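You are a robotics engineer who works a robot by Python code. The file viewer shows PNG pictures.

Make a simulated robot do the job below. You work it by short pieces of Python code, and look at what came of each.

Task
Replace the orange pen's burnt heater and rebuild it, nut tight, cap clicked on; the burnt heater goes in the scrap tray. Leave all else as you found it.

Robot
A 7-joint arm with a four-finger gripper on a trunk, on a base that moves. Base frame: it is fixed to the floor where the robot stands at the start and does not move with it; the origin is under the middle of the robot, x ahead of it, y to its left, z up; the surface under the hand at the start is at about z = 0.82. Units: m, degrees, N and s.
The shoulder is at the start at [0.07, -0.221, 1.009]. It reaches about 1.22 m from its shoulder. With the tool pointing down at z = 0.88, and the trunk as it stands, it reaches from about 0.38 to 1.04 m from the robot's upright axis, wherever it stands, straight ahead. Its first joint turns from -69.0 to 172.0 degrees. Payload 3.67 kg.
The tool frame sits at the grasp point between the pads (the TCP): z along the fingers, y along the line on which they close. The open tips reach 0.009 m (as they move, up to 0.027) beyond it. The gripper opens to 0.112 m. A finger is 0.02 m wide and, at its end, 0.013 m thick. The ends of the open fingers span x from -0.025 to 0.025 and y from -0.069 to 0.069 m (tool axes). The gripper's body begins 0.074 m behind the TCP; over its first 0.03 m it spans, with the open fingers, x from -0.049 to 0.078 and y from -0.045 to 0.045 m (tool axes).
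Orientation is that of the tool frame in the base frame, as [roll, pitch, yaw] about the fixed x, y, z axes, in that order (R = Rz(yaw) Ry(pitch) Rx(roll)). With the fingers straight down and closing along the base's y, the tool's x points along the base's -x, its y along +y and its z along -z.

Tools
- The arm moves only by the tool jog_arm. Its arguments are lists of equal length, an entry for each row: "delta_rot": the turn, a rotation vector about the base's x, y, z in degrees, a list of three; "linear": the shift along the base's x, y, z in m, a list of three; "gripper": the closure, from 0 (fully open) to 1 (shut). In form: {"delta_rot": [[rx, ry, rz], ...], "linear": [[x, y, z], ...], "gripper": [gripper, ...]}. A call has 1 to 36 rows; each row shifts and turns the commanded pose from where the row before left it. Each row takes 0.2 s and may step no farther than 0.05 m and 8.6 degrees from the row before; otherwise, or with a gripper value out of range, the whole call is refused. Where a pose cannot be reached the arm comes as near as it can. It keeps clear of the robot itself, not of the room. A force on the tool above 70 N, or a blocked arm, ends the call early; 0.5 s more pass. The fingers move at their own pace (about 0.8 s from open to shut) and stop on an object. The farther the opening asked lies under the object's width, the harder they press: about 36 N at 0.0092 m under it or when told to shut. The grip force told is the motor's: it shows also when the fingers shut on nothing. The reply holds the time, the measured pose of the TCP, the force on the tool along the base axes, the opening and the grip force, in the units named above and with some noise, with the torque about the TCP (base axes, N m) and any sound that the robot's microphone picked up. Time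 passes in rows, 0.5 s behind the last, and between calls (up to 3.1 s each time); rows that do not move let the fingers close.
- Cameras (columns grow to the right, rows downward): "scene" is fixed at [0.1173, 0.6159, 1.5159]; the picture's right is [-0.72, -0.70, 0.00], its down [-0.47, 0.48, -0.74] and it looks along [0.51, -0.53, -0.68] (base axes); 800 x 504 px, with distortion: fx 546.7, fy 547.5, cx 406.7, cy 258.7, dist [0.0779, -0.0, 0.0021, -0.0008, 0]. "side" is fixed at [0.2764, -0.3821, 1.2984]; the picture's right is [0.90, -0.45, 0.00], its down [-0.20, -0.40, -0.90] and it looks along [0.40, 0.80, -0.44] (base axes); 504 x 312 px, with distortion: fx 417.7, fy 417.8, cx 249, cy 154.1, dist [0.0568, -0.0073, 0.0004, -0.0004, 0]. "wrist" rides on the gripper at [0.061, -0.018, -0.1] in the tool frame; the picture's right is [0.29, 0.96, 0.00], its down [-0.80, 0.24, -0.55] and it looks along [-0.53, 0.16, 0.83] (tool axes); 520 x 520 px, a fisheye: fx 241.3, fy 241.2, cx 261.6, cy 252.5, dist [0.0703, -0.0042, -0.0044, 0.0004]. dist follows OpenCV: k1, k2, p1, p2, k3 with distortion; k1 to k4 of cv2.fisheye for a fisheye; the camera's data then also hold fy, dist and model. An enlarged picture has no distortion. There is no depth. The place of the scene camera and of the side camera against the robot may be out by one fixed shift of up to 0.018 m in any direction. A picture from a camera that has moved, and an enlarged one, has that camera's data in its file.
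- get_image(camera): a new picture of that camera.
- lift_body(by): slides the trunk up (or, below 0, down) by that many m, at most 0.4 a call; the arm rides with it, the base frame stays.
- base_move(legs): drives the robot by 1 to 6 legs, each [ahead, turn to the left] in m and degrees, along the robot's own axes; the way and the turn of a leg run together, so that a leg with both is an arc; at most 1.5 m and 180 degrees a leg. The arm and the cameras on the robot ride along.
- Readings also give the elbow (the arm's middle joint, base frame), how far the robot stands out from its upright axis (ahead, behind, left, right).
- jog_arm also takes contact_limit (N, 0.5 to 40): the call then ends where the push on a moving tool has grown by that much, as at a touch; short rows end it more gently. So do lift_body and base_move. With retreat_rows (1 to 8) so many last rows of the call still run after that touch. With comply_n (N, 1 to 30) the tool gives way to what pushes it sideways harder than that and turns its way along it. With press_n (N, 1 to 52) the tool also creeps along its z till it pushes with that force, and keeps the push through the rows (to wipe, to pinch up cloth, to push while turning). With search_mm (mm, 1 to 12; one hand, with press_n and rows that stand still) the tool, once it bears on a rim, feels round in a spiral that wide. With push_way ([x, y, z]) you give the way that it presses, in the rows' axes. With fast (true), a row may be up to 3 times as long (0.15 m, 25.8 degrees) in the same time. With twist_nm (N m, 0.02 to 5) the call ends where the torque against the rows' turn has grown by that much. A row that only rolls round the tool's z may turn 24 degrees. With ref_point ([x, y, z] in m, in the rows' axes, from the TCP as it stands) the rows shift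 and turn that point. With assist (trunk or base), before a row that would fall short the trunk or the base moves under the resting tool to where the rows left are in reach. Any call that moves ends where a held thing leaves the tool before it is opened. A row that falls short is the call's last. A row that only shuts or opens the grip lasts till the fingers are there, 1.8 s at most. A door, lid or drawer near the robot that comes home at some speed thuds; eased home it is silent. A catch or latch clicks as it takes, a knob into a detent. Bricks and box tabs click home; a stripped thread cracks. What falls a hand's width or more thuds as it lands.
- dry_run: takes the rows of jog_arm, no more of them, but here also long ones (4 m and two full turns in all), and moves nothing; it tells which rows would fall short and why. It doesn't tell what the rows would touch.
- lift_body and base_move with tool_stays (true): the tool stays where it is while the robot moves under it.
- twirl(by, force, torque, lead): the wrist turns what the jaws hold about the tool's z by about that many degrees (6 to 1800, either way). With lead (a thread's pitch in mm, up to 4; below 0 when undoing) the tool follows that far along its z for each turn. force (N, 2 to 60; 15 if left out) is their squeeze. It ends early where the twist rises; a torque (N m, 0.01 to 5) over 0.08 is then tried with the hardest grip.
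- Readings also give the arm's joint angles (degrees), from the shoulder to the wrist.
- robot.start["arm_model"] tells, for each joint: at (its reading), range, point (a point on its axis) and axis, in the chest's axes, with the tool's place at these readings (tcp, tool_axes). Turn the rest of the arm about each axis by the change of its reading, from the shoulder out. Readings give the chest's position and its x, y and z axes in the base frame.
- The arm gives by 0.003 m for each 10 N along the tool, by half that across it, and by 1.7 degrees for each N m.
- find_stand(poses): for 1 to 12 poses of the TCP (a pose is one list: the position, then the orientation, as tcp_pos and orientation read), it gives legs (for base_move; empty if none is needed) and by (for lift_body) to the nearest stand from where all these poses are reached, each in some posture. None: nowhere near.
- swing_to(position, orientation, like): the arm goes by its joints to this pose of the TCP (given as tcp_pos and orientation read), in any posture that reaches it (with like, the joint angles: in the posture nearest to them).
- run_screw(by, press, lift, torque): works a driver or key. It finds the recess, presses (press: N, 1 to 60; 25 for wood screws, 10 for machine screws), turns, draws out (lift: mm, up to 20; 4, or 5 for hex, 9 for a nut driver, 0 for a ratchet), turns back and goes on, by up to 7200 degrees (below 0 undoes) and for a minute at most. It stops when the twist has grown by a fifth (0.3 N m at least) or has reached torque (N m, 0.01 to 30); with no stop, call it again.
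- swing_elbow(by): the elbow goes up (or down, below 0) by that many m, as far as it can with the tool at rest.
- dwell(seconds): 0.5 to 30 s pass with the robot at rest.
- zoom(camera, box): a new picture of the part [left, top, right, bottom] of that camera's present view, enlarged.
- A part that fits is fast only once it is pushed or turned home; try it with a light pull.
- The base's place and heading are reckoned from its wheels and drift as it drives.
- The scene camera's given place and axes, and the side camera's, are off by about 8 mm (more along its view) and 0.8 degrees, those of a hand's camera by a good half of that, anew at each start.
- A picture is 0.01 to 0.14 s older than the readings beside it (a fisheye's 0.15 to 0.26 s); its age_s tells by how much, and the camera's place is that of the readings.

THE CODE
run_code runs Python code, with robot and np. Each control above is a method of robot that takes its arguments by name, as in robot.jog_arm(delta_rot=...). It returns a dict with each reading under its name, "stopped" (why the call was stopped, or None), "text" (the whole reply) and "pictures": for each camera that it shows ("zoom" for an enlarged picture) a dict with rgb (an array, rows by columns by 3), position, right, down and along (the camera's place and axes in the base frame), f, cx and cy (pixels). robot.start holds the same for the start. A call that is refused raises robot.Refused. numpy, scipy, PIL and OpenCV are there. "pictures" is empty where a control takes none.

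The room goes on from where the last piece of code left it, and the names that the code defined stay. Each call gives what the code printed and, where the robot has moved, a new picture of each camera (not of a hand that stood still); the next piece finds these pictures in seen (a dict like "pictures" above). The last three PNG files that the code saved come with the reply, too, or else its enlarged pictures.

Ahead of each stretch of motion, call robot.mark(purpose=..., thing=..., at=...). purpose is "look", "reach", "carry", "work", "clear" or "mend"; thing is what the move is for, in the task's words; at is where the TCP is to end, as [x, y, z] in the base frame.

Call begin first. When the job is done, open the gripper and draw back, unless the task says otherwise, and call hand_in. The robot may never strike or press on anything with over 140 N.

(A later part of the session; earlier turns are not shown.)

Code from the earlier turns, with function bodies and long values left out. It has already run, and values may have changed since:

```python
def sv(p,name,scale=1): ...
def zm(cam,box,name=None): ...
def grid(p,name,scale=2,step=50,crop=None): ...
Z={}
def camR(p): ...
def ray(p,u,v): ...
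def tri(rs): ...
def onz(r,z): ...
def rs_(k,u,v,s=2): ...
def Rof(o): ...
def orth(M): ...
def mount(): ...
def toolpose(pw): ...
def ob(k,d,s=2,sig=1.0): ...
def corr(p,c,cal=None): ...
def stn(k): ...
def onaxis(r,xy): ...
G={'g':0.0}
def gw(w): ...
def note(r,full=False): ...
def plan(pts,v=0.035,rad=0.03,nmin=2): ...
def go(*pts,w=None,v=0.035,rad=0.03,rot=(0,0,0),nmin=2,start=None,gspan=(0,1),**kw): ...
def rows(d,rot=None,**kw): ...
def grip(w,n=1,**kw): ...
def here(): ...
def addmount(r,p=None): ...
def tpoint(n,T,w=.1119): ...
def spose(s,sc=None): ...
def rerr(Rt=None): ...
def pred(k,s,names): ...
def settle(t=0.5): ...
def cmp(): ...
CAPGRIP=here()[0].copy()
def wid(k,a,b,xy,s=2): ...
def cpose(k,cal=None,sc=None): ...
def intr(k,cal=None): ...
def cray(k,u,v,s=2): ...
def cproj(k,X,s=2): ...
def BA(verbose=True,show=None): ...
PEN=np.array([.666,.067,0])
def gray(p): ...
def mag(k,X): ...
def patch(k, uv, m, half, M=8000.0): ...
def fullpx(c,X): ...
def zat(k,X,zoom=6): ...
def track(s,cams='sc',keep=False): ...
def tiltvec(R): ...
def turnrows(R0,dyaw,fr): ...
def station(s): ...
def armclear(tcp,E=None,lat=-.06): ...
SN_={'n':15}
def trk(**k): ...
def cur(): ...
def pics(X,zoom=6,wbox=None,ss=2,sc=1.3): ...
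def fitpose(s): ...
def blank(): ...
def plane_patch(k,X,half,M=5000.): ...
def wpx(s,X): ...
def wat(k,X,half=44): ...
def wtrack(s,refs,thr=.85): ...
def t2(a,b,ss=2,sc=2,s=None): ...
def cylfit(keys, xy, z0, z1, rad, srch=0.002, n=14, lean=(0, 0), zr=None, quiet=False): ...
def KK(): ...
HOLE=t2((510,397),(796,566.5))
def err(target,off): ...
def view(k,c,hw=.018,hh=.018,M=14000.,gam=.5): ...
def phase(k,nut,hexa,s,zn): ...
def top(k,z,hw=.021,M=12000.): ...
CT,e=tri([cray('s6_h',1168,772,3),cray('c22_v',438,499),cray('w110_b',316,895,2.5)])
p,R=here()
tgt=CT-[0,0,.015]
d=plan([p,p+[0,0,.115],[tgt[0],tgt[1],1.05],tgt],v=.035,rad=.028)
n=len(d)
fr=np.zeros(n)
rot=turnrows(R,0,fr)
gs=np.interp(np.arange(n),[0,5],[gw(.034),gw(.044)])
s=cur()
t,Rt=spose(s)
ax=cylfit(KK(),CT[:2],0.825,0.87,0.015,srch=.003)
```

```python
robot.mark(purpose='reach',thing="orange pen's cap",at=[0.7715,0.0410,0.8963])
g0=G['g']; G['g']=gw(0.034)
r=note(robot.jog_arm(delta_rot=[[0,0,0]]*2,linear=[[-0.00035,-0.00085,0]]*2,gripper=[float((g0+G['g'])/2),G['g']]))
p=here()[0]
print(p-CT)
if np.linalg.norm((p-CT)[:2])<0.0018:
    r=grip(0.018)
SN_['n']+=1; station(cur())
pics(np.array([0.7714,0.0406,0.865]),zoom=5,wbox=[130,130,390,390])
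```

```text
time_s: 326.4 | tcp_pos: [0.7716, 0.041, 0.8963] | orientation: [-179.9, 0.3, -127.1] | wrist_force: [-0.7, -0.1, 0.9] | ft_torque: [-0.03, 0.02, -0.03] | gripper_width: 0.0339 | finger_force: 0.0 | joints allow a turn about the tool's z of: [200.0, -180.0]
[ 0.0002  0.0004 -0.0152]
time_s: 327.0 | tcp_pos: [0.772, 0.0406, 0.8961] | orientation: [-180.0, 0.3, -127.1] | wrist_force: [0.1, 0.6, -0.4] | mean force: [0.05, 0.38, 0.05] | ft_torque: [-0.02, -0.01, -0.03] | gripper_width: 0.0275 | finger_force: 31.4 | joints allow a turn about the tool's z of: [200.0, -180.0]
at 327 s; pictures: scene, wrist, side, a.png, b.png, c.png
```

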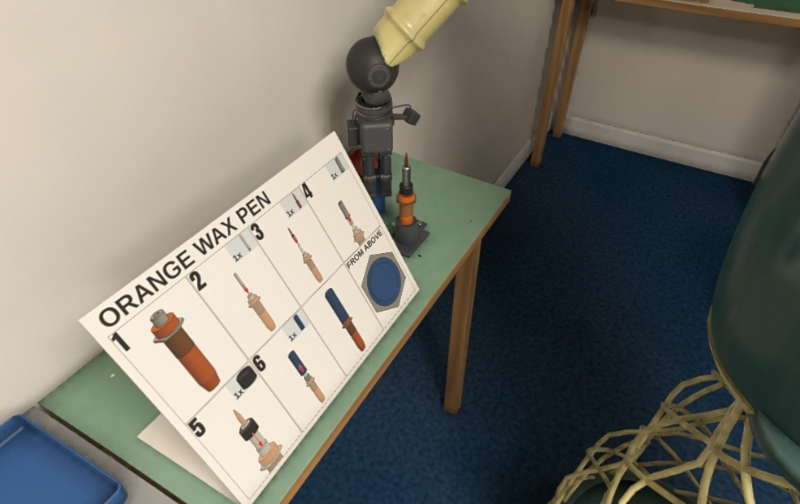

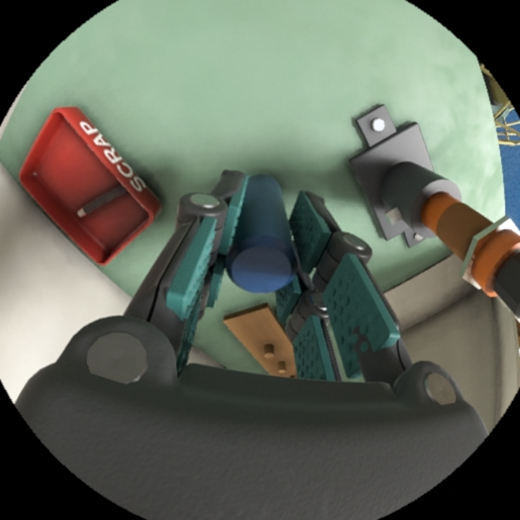

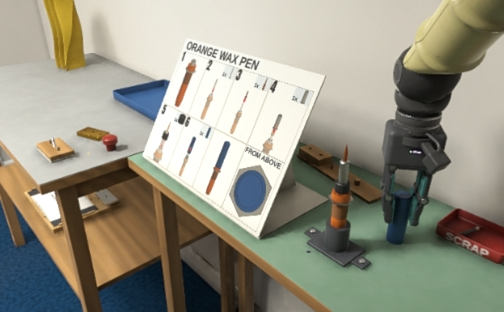

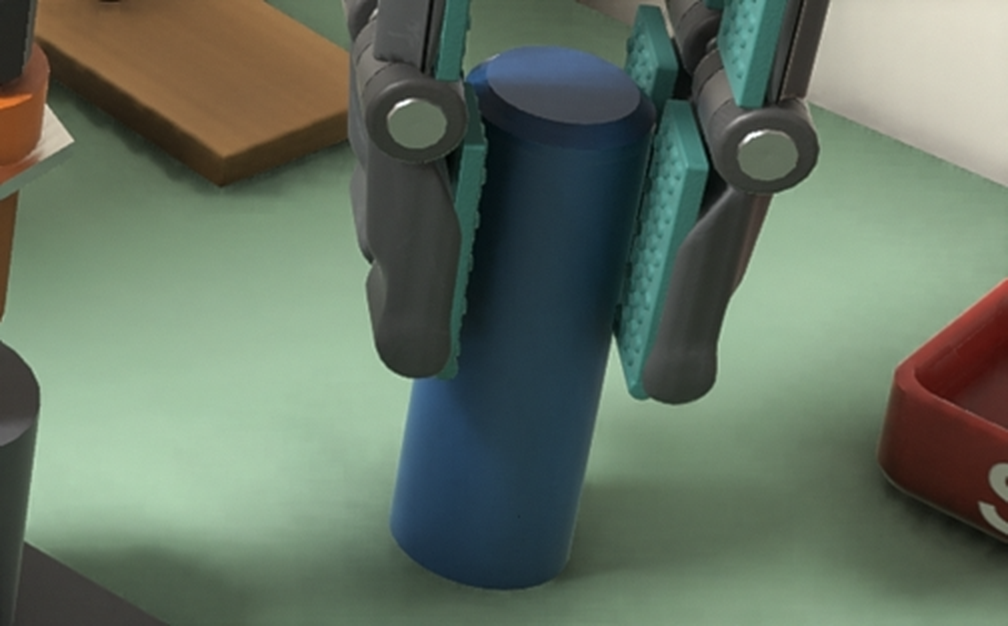

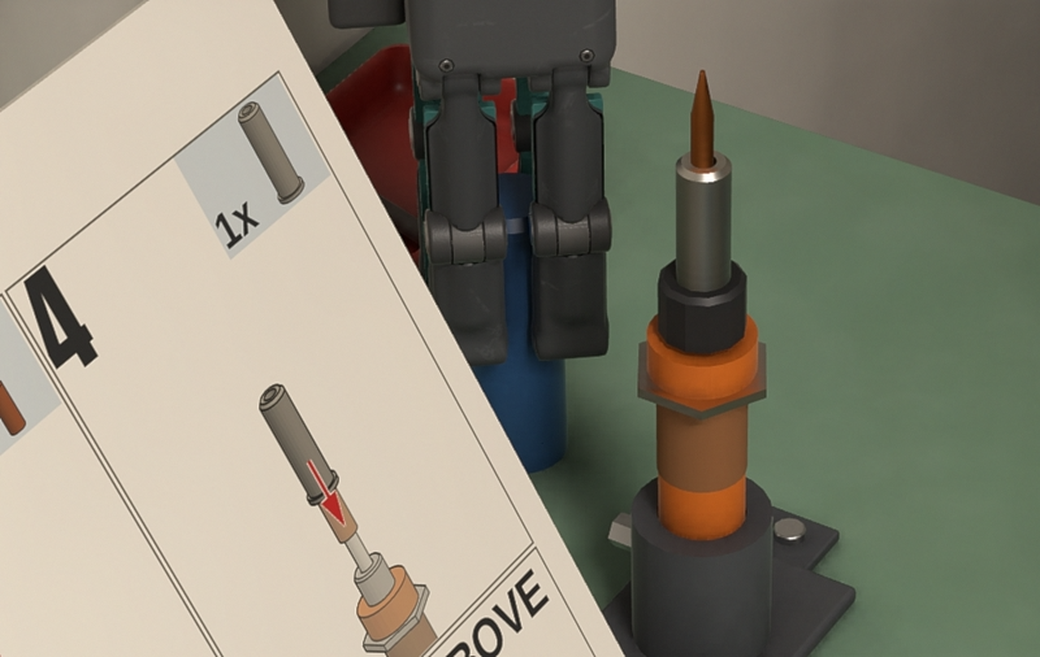

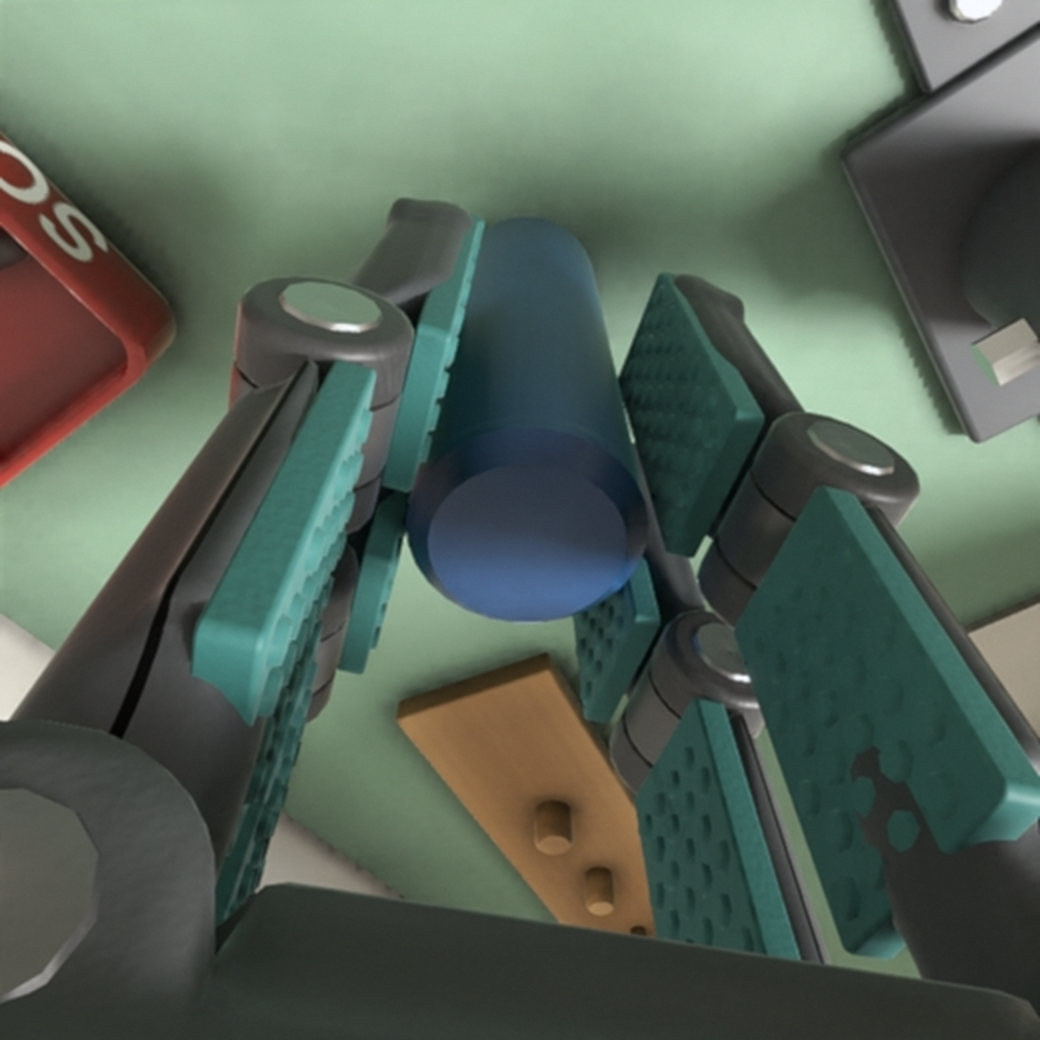

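```python
p=here()[0]
pts=[[p[0],p[1],1.135],[PEN[0],PEN[1],1.135],[PEN[0],PEN[1],1.078]]
d=plan([p,*pts],0.028,0.03)
print(np.cumsum(d,0)+p)
print(robot.dry_run(delta_rot=np.zeros_like(d).tolist(),linear=d.tolist(),gripper=[G['g']]*len(d))['text'])
```

```text
[[0.772  0.0406 0.9052]
 [0.772  0.0406 0.9234]
 [0.772  0.0406 0.9508]
 [0.772  0.0406 0.9781]
 [0.772  0.0406 1.0055]
 [0.772  0.0406 1.0328]
 [0.772  0.0406 1.0602]
 [0.772  0.0406 1.0875]
 [0.7711 0.0408 1.1148]
 [0.7539 0.0452 1.1336]
 [0.7275 0.0519 1.135 ]
 [0.701  0.0587 1.135 ]
 [0.6755 0.0652 1.1297]
 [0.666  0.0676 1.1053]
 [0.666  0.0676 1.0871]
 [0.666  0.0676 1.078 ]]
every row is in reach
at 327 s; pictures: scene, wrist, side
```

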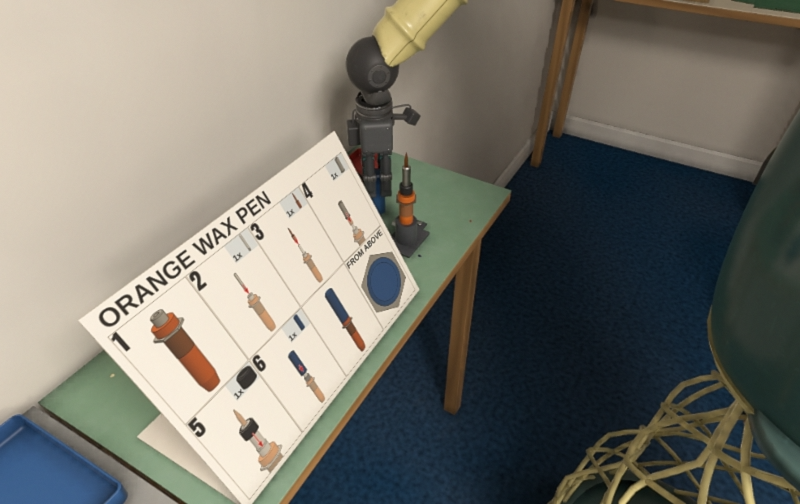

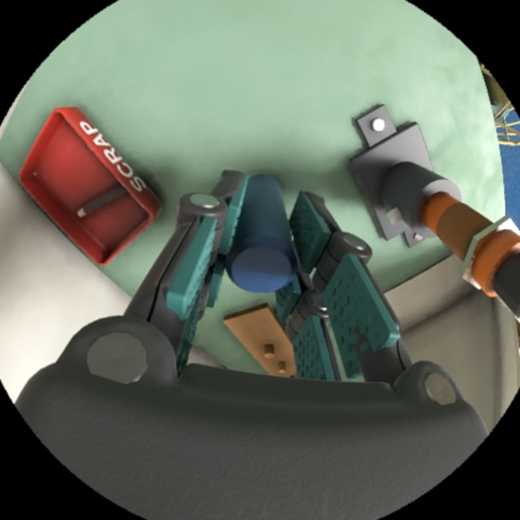

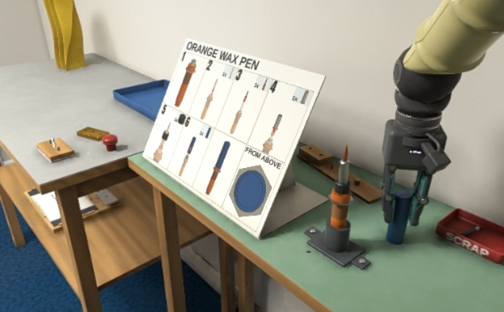

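```python
robot.mark(purpose='carry',thing="orange pen's cap",at=[0.666,0.0677,1.015])
p=here()[0]
r=go([p[0],p[1],1.135],[PEN[0],PEN[1],1.135],[PEN[0],PEN[1],1.098],v=0.028,rad=0.03)
note(robot.dwell(seconds=0.5))
SN_['n']+=1; station(cur())
pics(np.array([0.666,0.0677,1.02]),zoom=4,wbox=[130,130,390,390])
p=here()[0]
ax=cylfit(KK(),p[:2],p[2]-0.075,p[2]-0.04,0.015,srch=.004)
print(ax(p[2]-0.078),ax(p[2]))
```

```text
time_s: 330.8 | tcp_pos: [0.6653, 0.0658, 1.1001] | orientation: [-180.0, 0.3, -127.1] | wrist_force: [0.3, 0.4, 0.1] | ft_torque: [0.03, -0.04, 0.03] | gripper_width: 0.0275 | finger_force: 31.0 | joints allow a turn about the tool's z of: [170.0, -200.0]
time_s: 331.3 | tcp_pos: [0.6654, 0.066, 1.1002] | orientation: [-180.0, 0.3, -127.1] | wrist_force: [0.4, 0.2, 0.9] | mean force: [-0.16, -0.08, -0.04] | ft_torque: [0.02, -0.02, 0.0] | gripper_width: 0.0275 | finger_force: 30.8
axis at z=1.0427 [0.6663 0.0663] lean [0.0051 0.0021] dia 29.73 inliers 27 / 28
[0.6662 0.0662 1.0222] [0.6666 0.0664 1.1002]
at 331 s; pictures: scene, wrist, side, a.png, b.png, c.png
```

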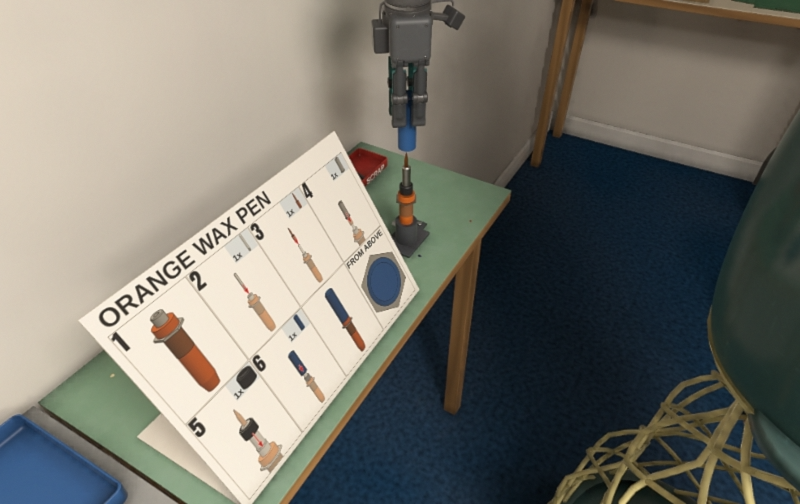

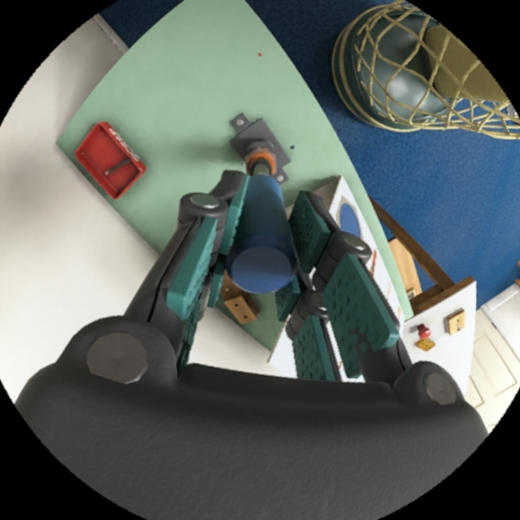

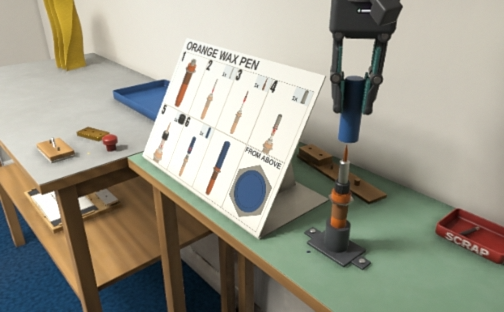

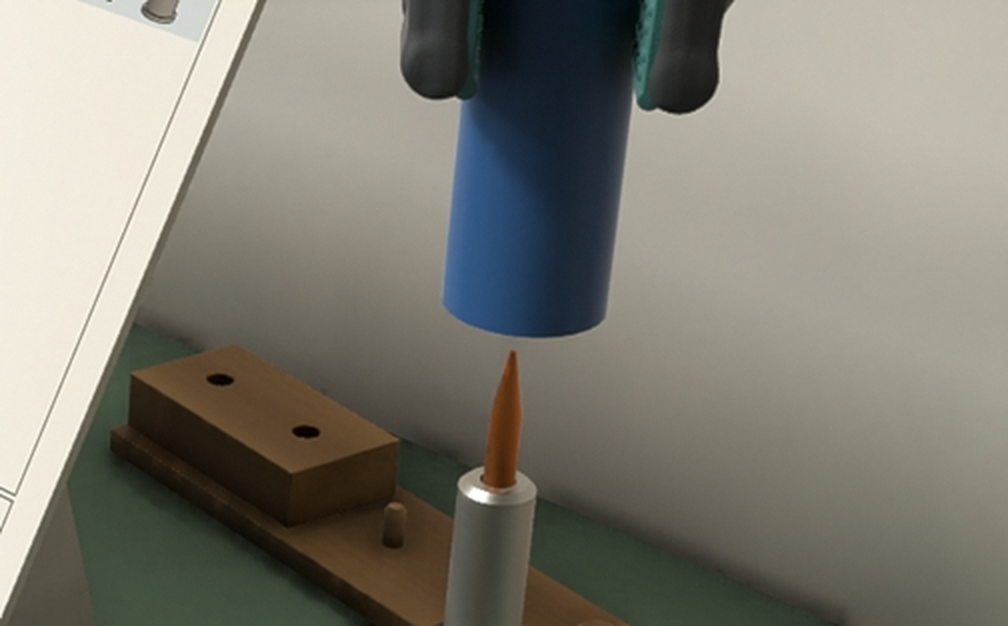

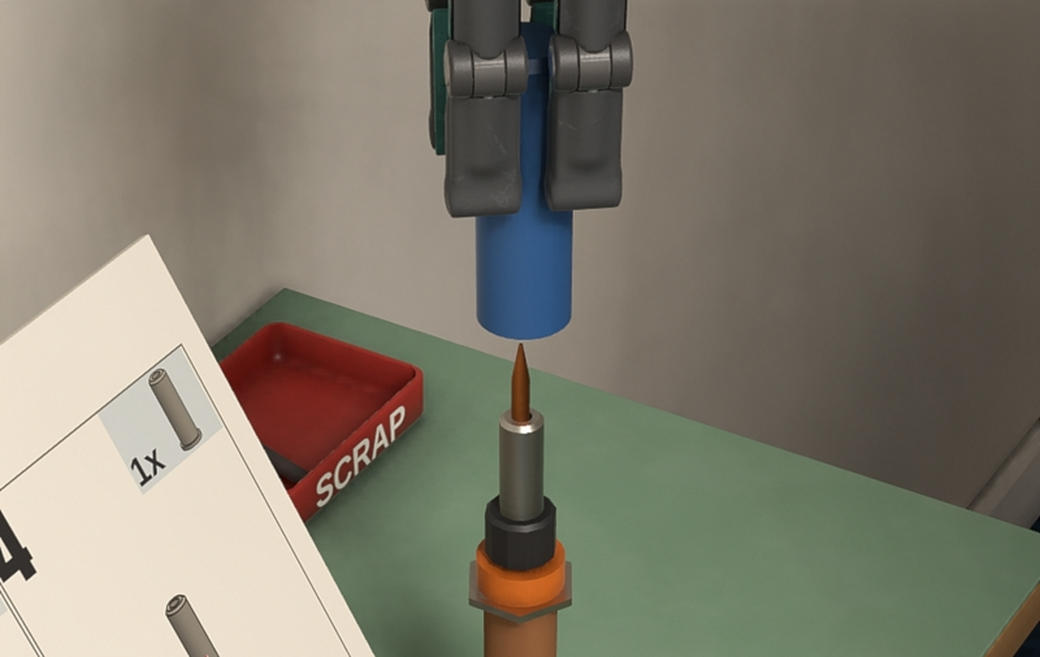

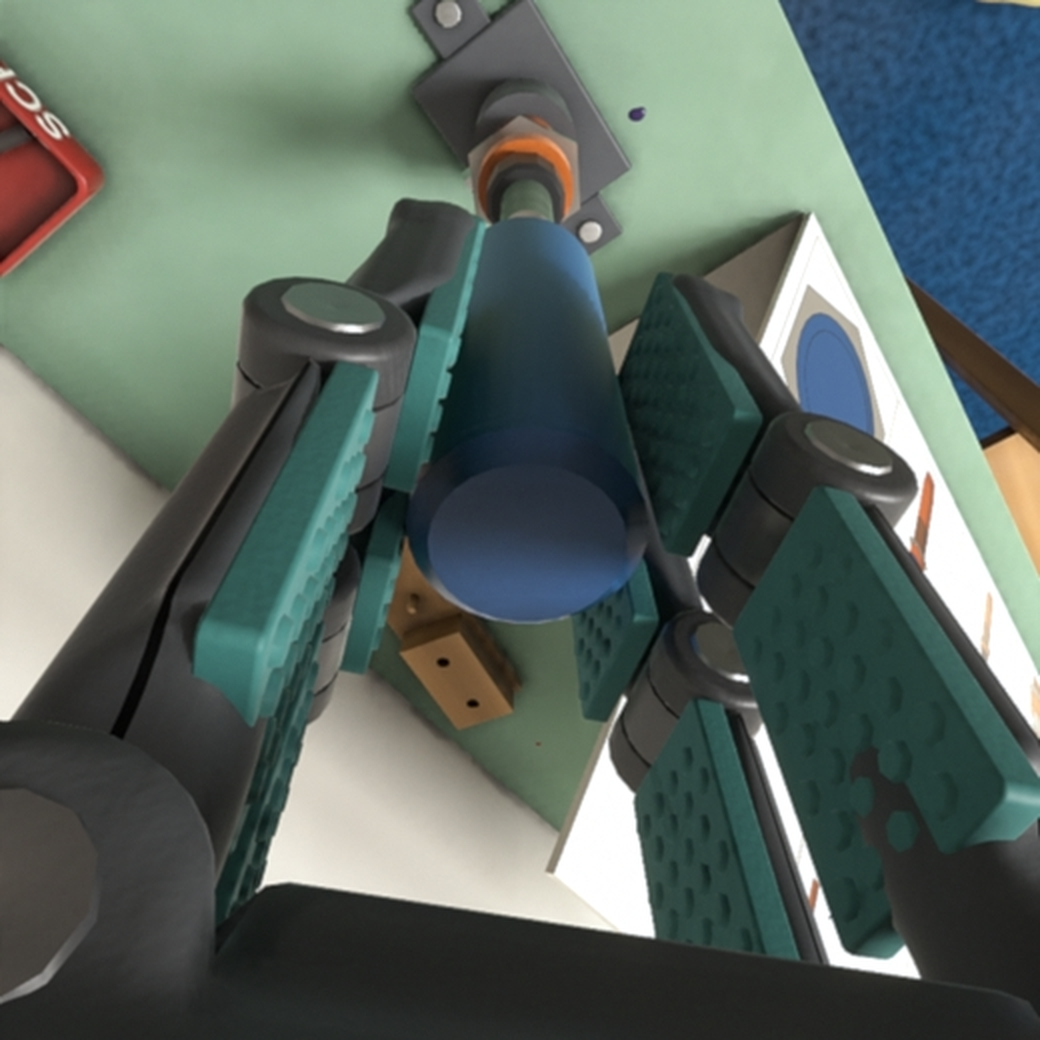

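```python
axn=cylfit(KK(),PEN[:2],0.935,0.944,0.012,srch=.002)
axs=cylfit(KK(),PEN[:2],0.958,0.98,0.007,srch=.002)
p=here()[0]
r=go(p+[-0.0002,0.0013,1.0315-p[2]],v=0.014)
note(robot.dwell(seconds=0.5))
SN_['n']+=1; station(cur())
pics(np.array([0.666,0.0677,0.965]),zoom=5,wbox=[195,150,325,280])
p=here()[0]
ax=cylfit(KK(),p[:2],p[2]-0.075,p[2]-0.04,0.015,srch=.004)
print(ax(p[2]-0.078),ax(p[2]))
```

```text
axis at z=0.9395 [0.6659 0.0679] lean [-0.0729  0.0661] dia 24.26 inliers 27 / 28
axis at z=0.9690 [0.6656 0.0678] lean [-0.0124  0.0206] dia 14.37 inliers 20 / 28
time_s: 333.0 | tcp_pos: [0.6658, 0.0684, 1.0287] | orientation: [-180.0, 0.3, -127.1] | wrist_force: [-0.1, 1.3, 0.7] | ft_torque: [0.01, -0.01, 0.01] | gripper_width: 0.0275 | finger_force: 31.2 | joints allow a turn about the tool's z of: [170.0, -200.0]
time_s: 333.5 | tcp_pos: [0.6656, 0.0686, 1.0289] | orientation: [-180.0, 0.3, -127.1] | wrist_force: [0.1, -0.3, 0.0] | mean force: [-0.02, -0.09, -0.19] | ft_torque: [0.02, 0.01, -0.01] | gripper_width: 0.0275 | finger_force: 31.0
axis at z=0.9714 [0.6653 0.0688] lean [-0.0012 -0.0007] dia 29.89 inliers 20 / 28
[0.6653 0.0688 0.9509] [0.6652 0.0687 1.0289]
at 334 s; pictures: scene, wrist, side, a.png, b.png, c.png
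```

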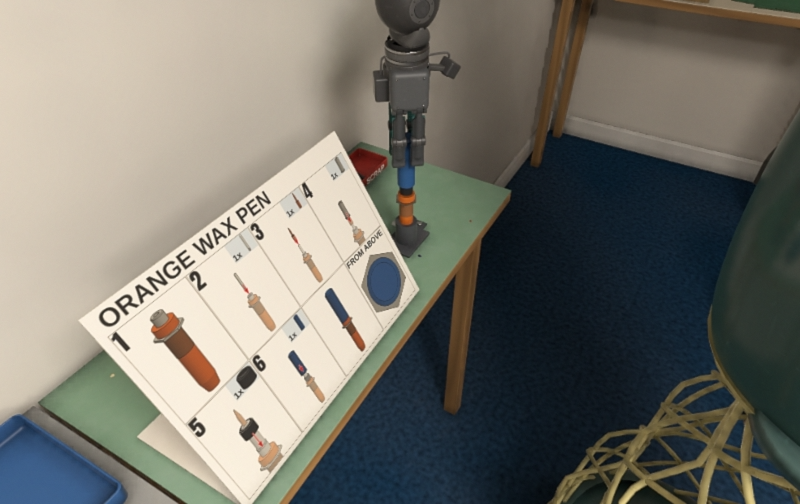

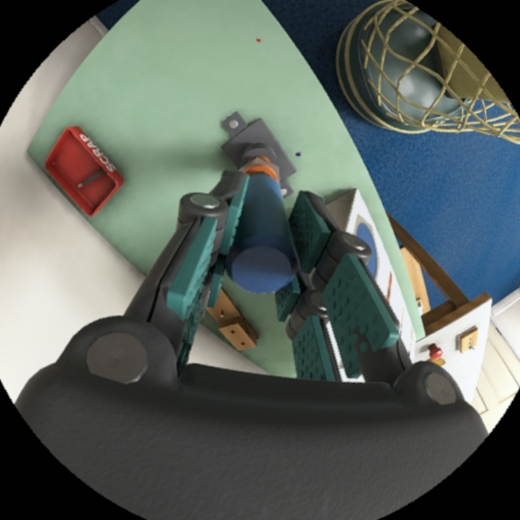

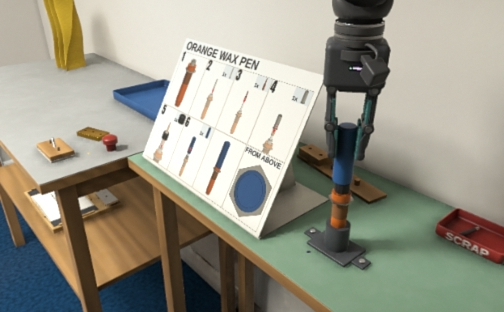

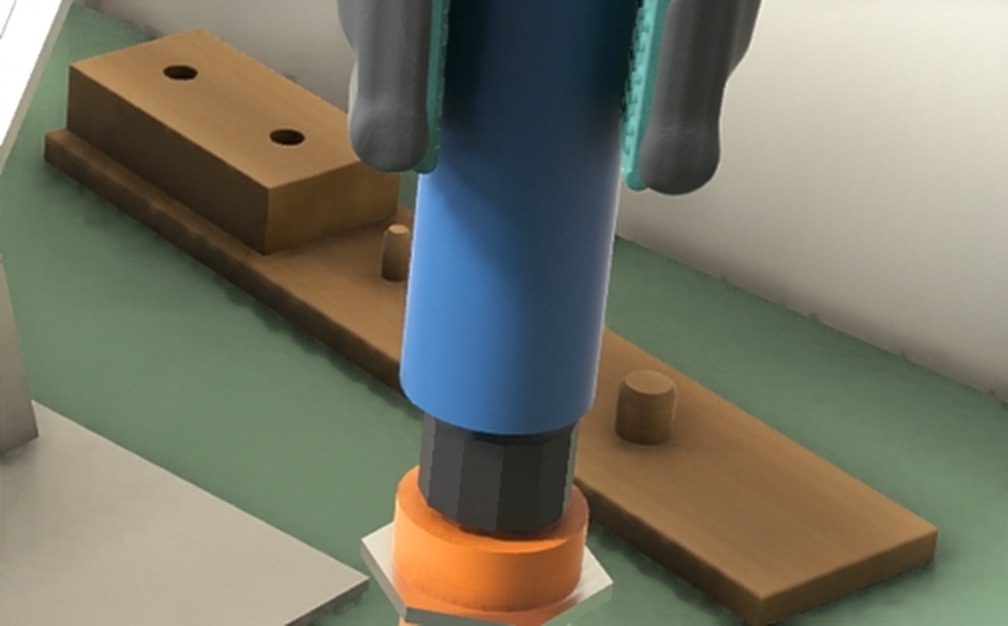

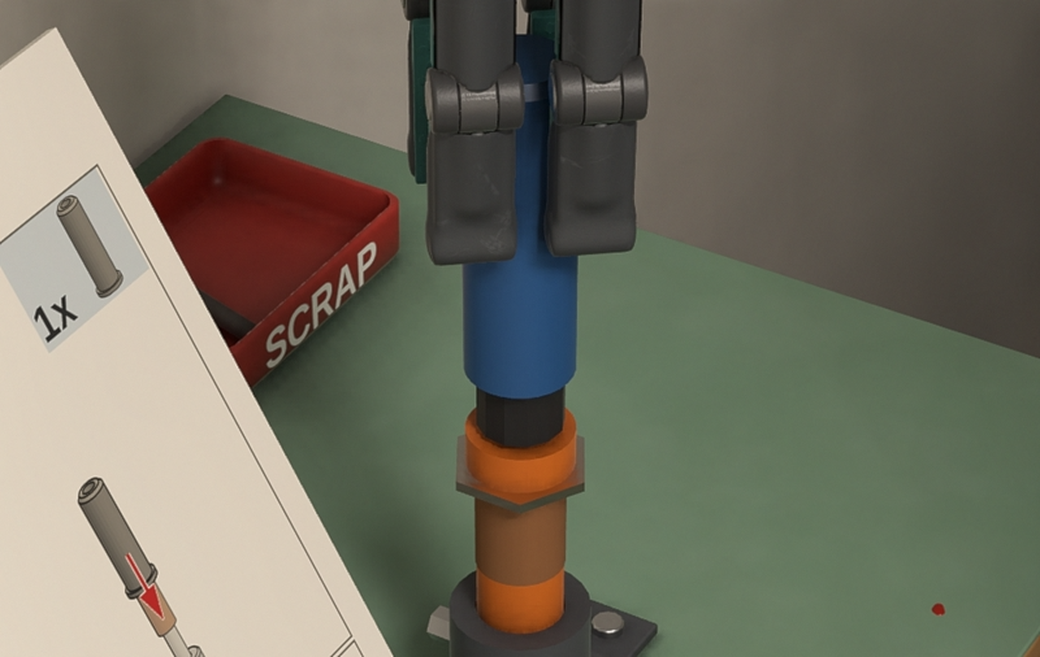

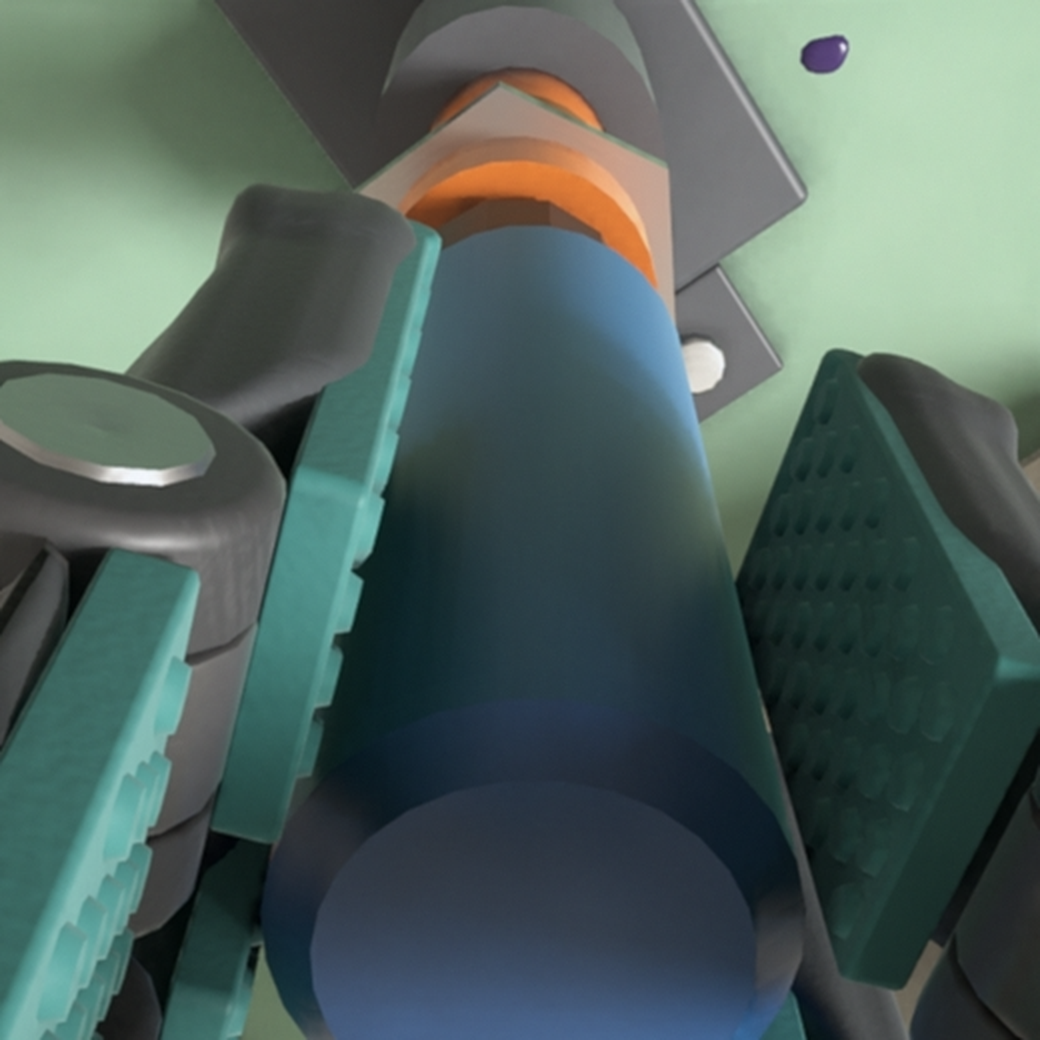

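```python
for i in range(2):
    pics(np.array([0.666,0.0677,0.95]),zoom=6)
    a1=cylfit(KK(),PEN[:2],0.953,0.978,0.015,srch=.003)
    a2=cylfit(KK(),PEN[:2],0.936,0.943,0.012,srch=.0012)
    a3=cylfit(KK(),PEN[:2],0.921,0.928,0.015,srch=.0012)
```

```text
axis at z=0.9655 [0.6652 0.0687] lean [ 0.0006 -0.0022] dia 29.94 inliers 27 / 28
axis at z=0.9395 [0.666  0.0676] lean [-0.0063  0.0023] dia 23.98 inliers 26 / 28
axis at z=0.9245 [0.6659 0.0675] lean [-0.0128  0.0147] dia 30.00 inliers 26 / 28
axis at z=0.9655 [0.6652 0.0687] lean [ 0.0005 -0.0019] dia 29.94 inliers 27 / 28
axis at z=0.9395 [0.666  0.0676] lean [-0.0086  0.0041] dia 23.98 inliers 26 / 28
axis at z=0.9245 [0.6659 0.0675] lean [-0.0129  0.0107] dia 30.00 inliers 26 / 28
at 334 s; pictures: a.png, b.png
```

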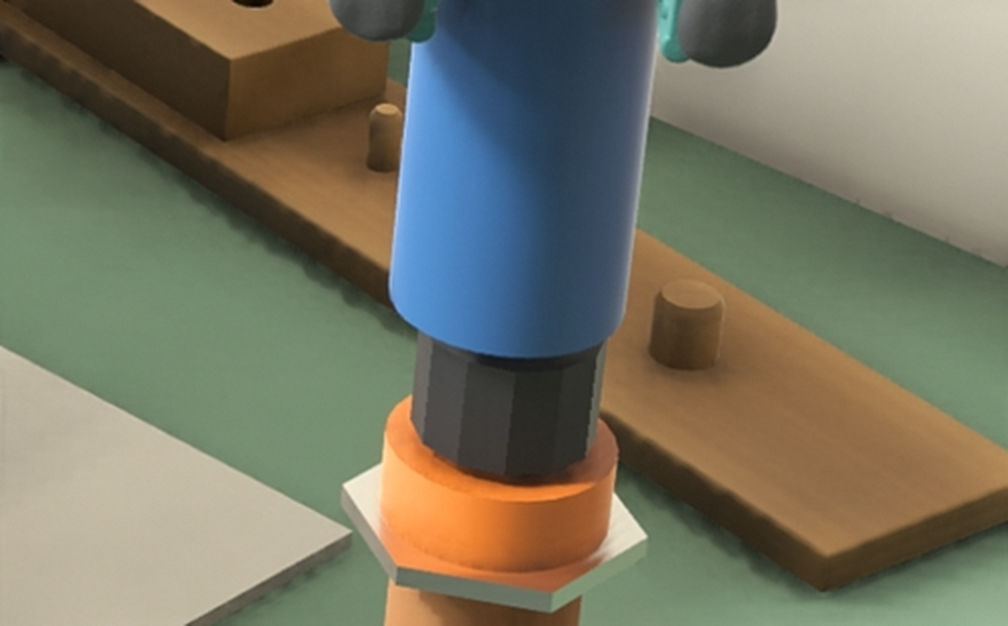

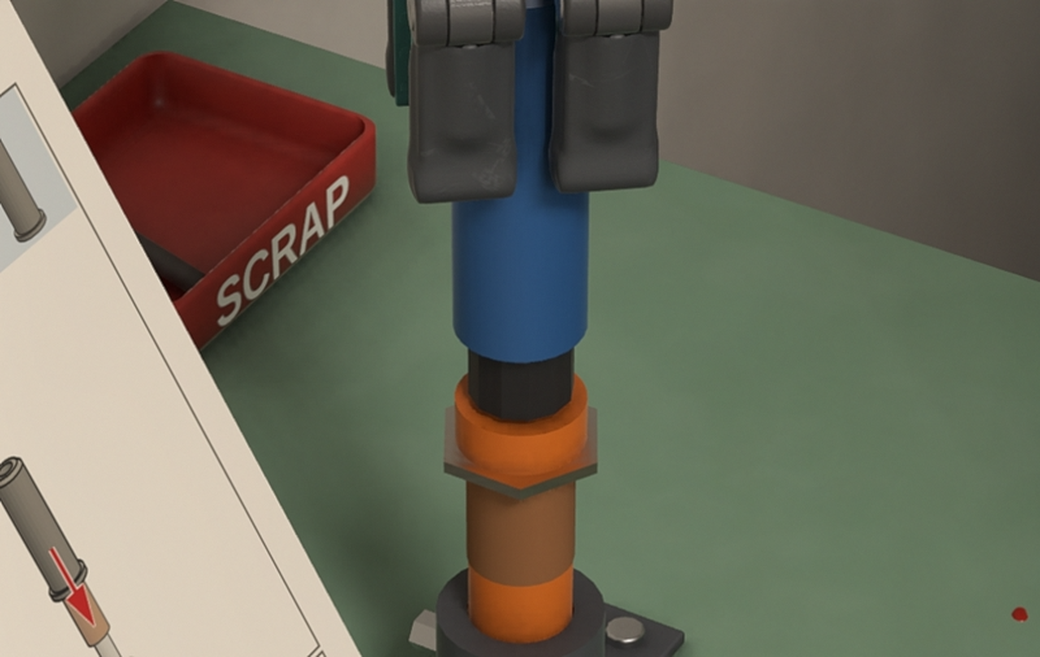

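```python
def capmeas():
    SN_['n']+=1; station(cur())
    pics(np.array([0.666,0.0677,0.945]),zoom=6)
    p=here()[0]
    a=cylfit(KK(),PEN[:2],p[2]-0.076,p[2]-0.051,0.015,srch=.003)
    e=np.array([0.666,0.0676])-a(p[2]-0.078)[:2]; print('err mm',e*1000); return e
r=rows([[0.0006,-0.00085,-0.0008]])
e=capmeas()
if np.linalg.norm(e)<0.0007:
    r=rows([[e[0]*.6,e[1]*.6,-0.002]]+[[0,0,-0.003]]*4,contact_limit=4)
    e=capmeas()
```

```text
time_s: 334.0 | tcp_pos: [0.6655, 0.068, 1.0268] | orientation: [-180.0, 0.3, -127.1] | wrist_force: [-0.1, 0.0, -0.1] | ft_torque: [-0.01, 0.01, 0.0] | gripper_width: 0.0275 | finger_force: 30.5 | joints allow a turn about the tool's z of: [170.0, -200.0]
axis at z=0.9633 [0.6661 0.0678] lean [ 0.0009 -0.002 ] dia 30.07 inliers 28 / 28
err mm [-0.0716 -0.2237]
time_s: 335.5 | tcp_pos: [0.6671, 0.0673, 1.0158] | orientation: [180.0, 0.3, -127.1] | wrist_force: [-0.2, 0.8, 0.1] | ft_torque: [0.04, 0.06, 0.0] | gripper_width: 0.0275 | finger_force: 30.8 | joints allow a turn about the tool's z of: [170.0, -200.0]
axis at z=0.9523 [0.6662 0.0668] lean [ 0.0034 -0.001 ] dia 29.84 inliers 25 / 28
err mm [-0.1912  0.742 ]
at 336 s; pictures: scene, wrist, side, a.png, b.png
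```

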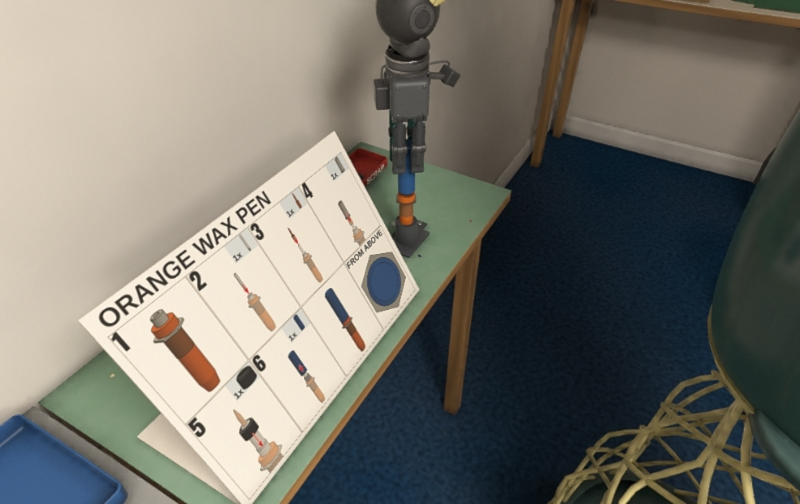

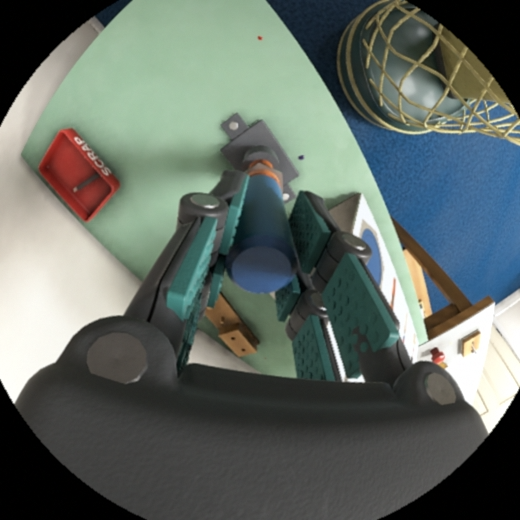

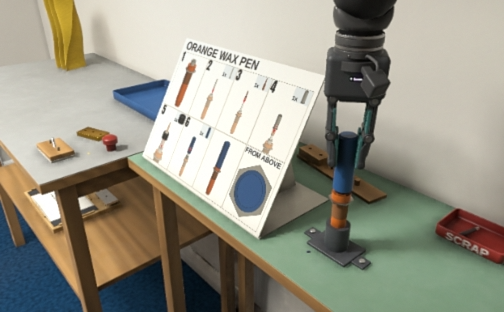

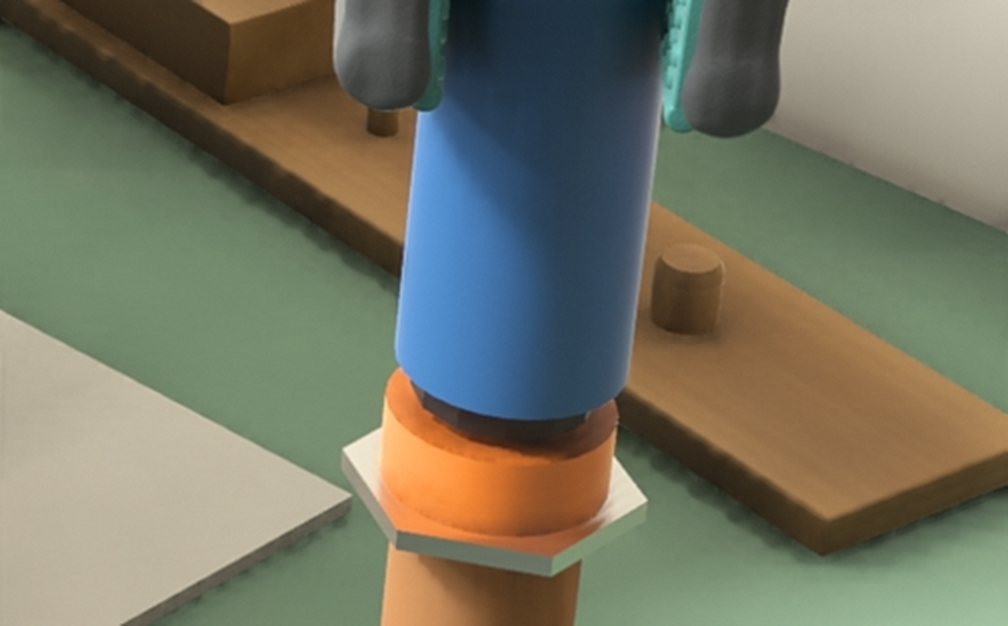

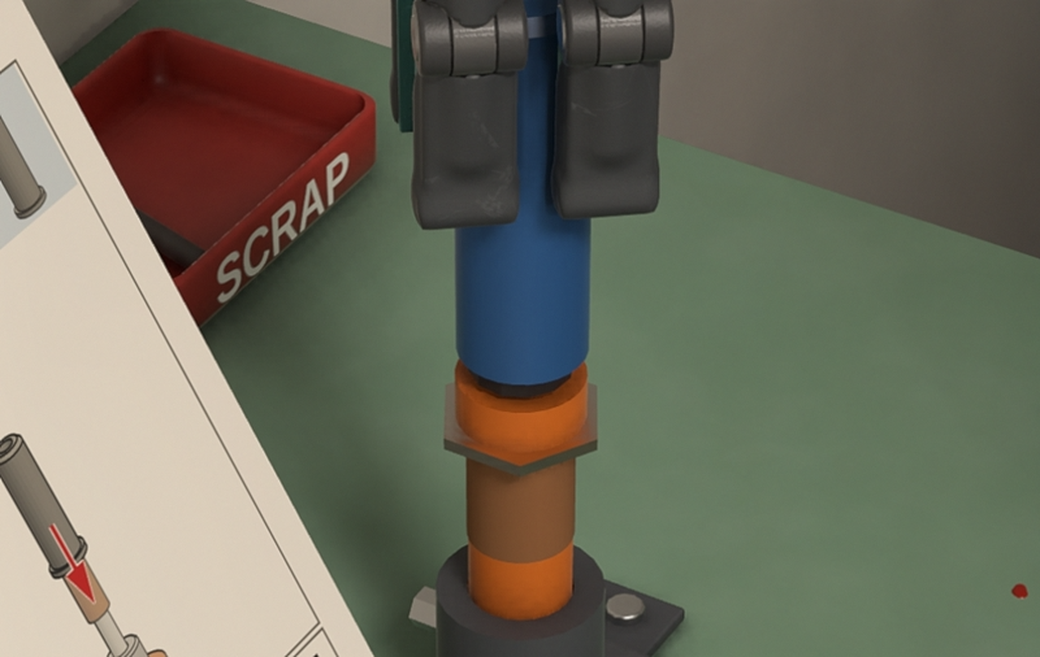

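```python
robot.mark(purpose='work',thing="orange pen's cap",at=[0.666,0.0676,1.007])
r=robot.jog_arm(delta_rot=[[0,0,0]]*10,linear=[[-0.00015,0.00055,-0.0015]]+[[0,0,-0.0015]]*9,gripper=[G['g']]*10,contact_limit=20)
note(r,True)
e=capmeas()
```

```text
time_s: 337.7
tcp_pos: [0.6661, 0.0672, 1.0083]
orientation: [-179.9, 0.3, -127.1]
wrist_force: [1.0, 1.4, 16.6]
ft_torque: [-0.03, 0.07, 0.03]
gripper_width: 0.0275
finger_force: 30.5
joint angles: [121.5, 8.3, 44.1, 105.3, -61.8, -47.2, 19.9]
elbow: [0.5252, -0.2709, 1.5417]
joints allow a turn about the tool's z of: [170.0, -200.0]
trunk travel left (down, up): [-0.741, 0.099]
robot x, y, heading: [0.001, 0.0032, 0.2]
stands out: [0.723, 0.28, 0.3, 0.355]
chest position: [-0.0024, -0.0012, 1.2914]
chest axes: [[1.0, 0.0, 0.0008], [0.0, 1.0, 0.0005], [-0.0008, -0.0005, 1.0]]
heard: snap
axis at z=0.9448 [0.666  0.0675] lean [ 0.002  -0.0001] dia 29.93 inliers 25 / 28
err mm [0.0426 0.0489]
at 338 s; pictures: scene, wrist, side, a.png, b.png
```

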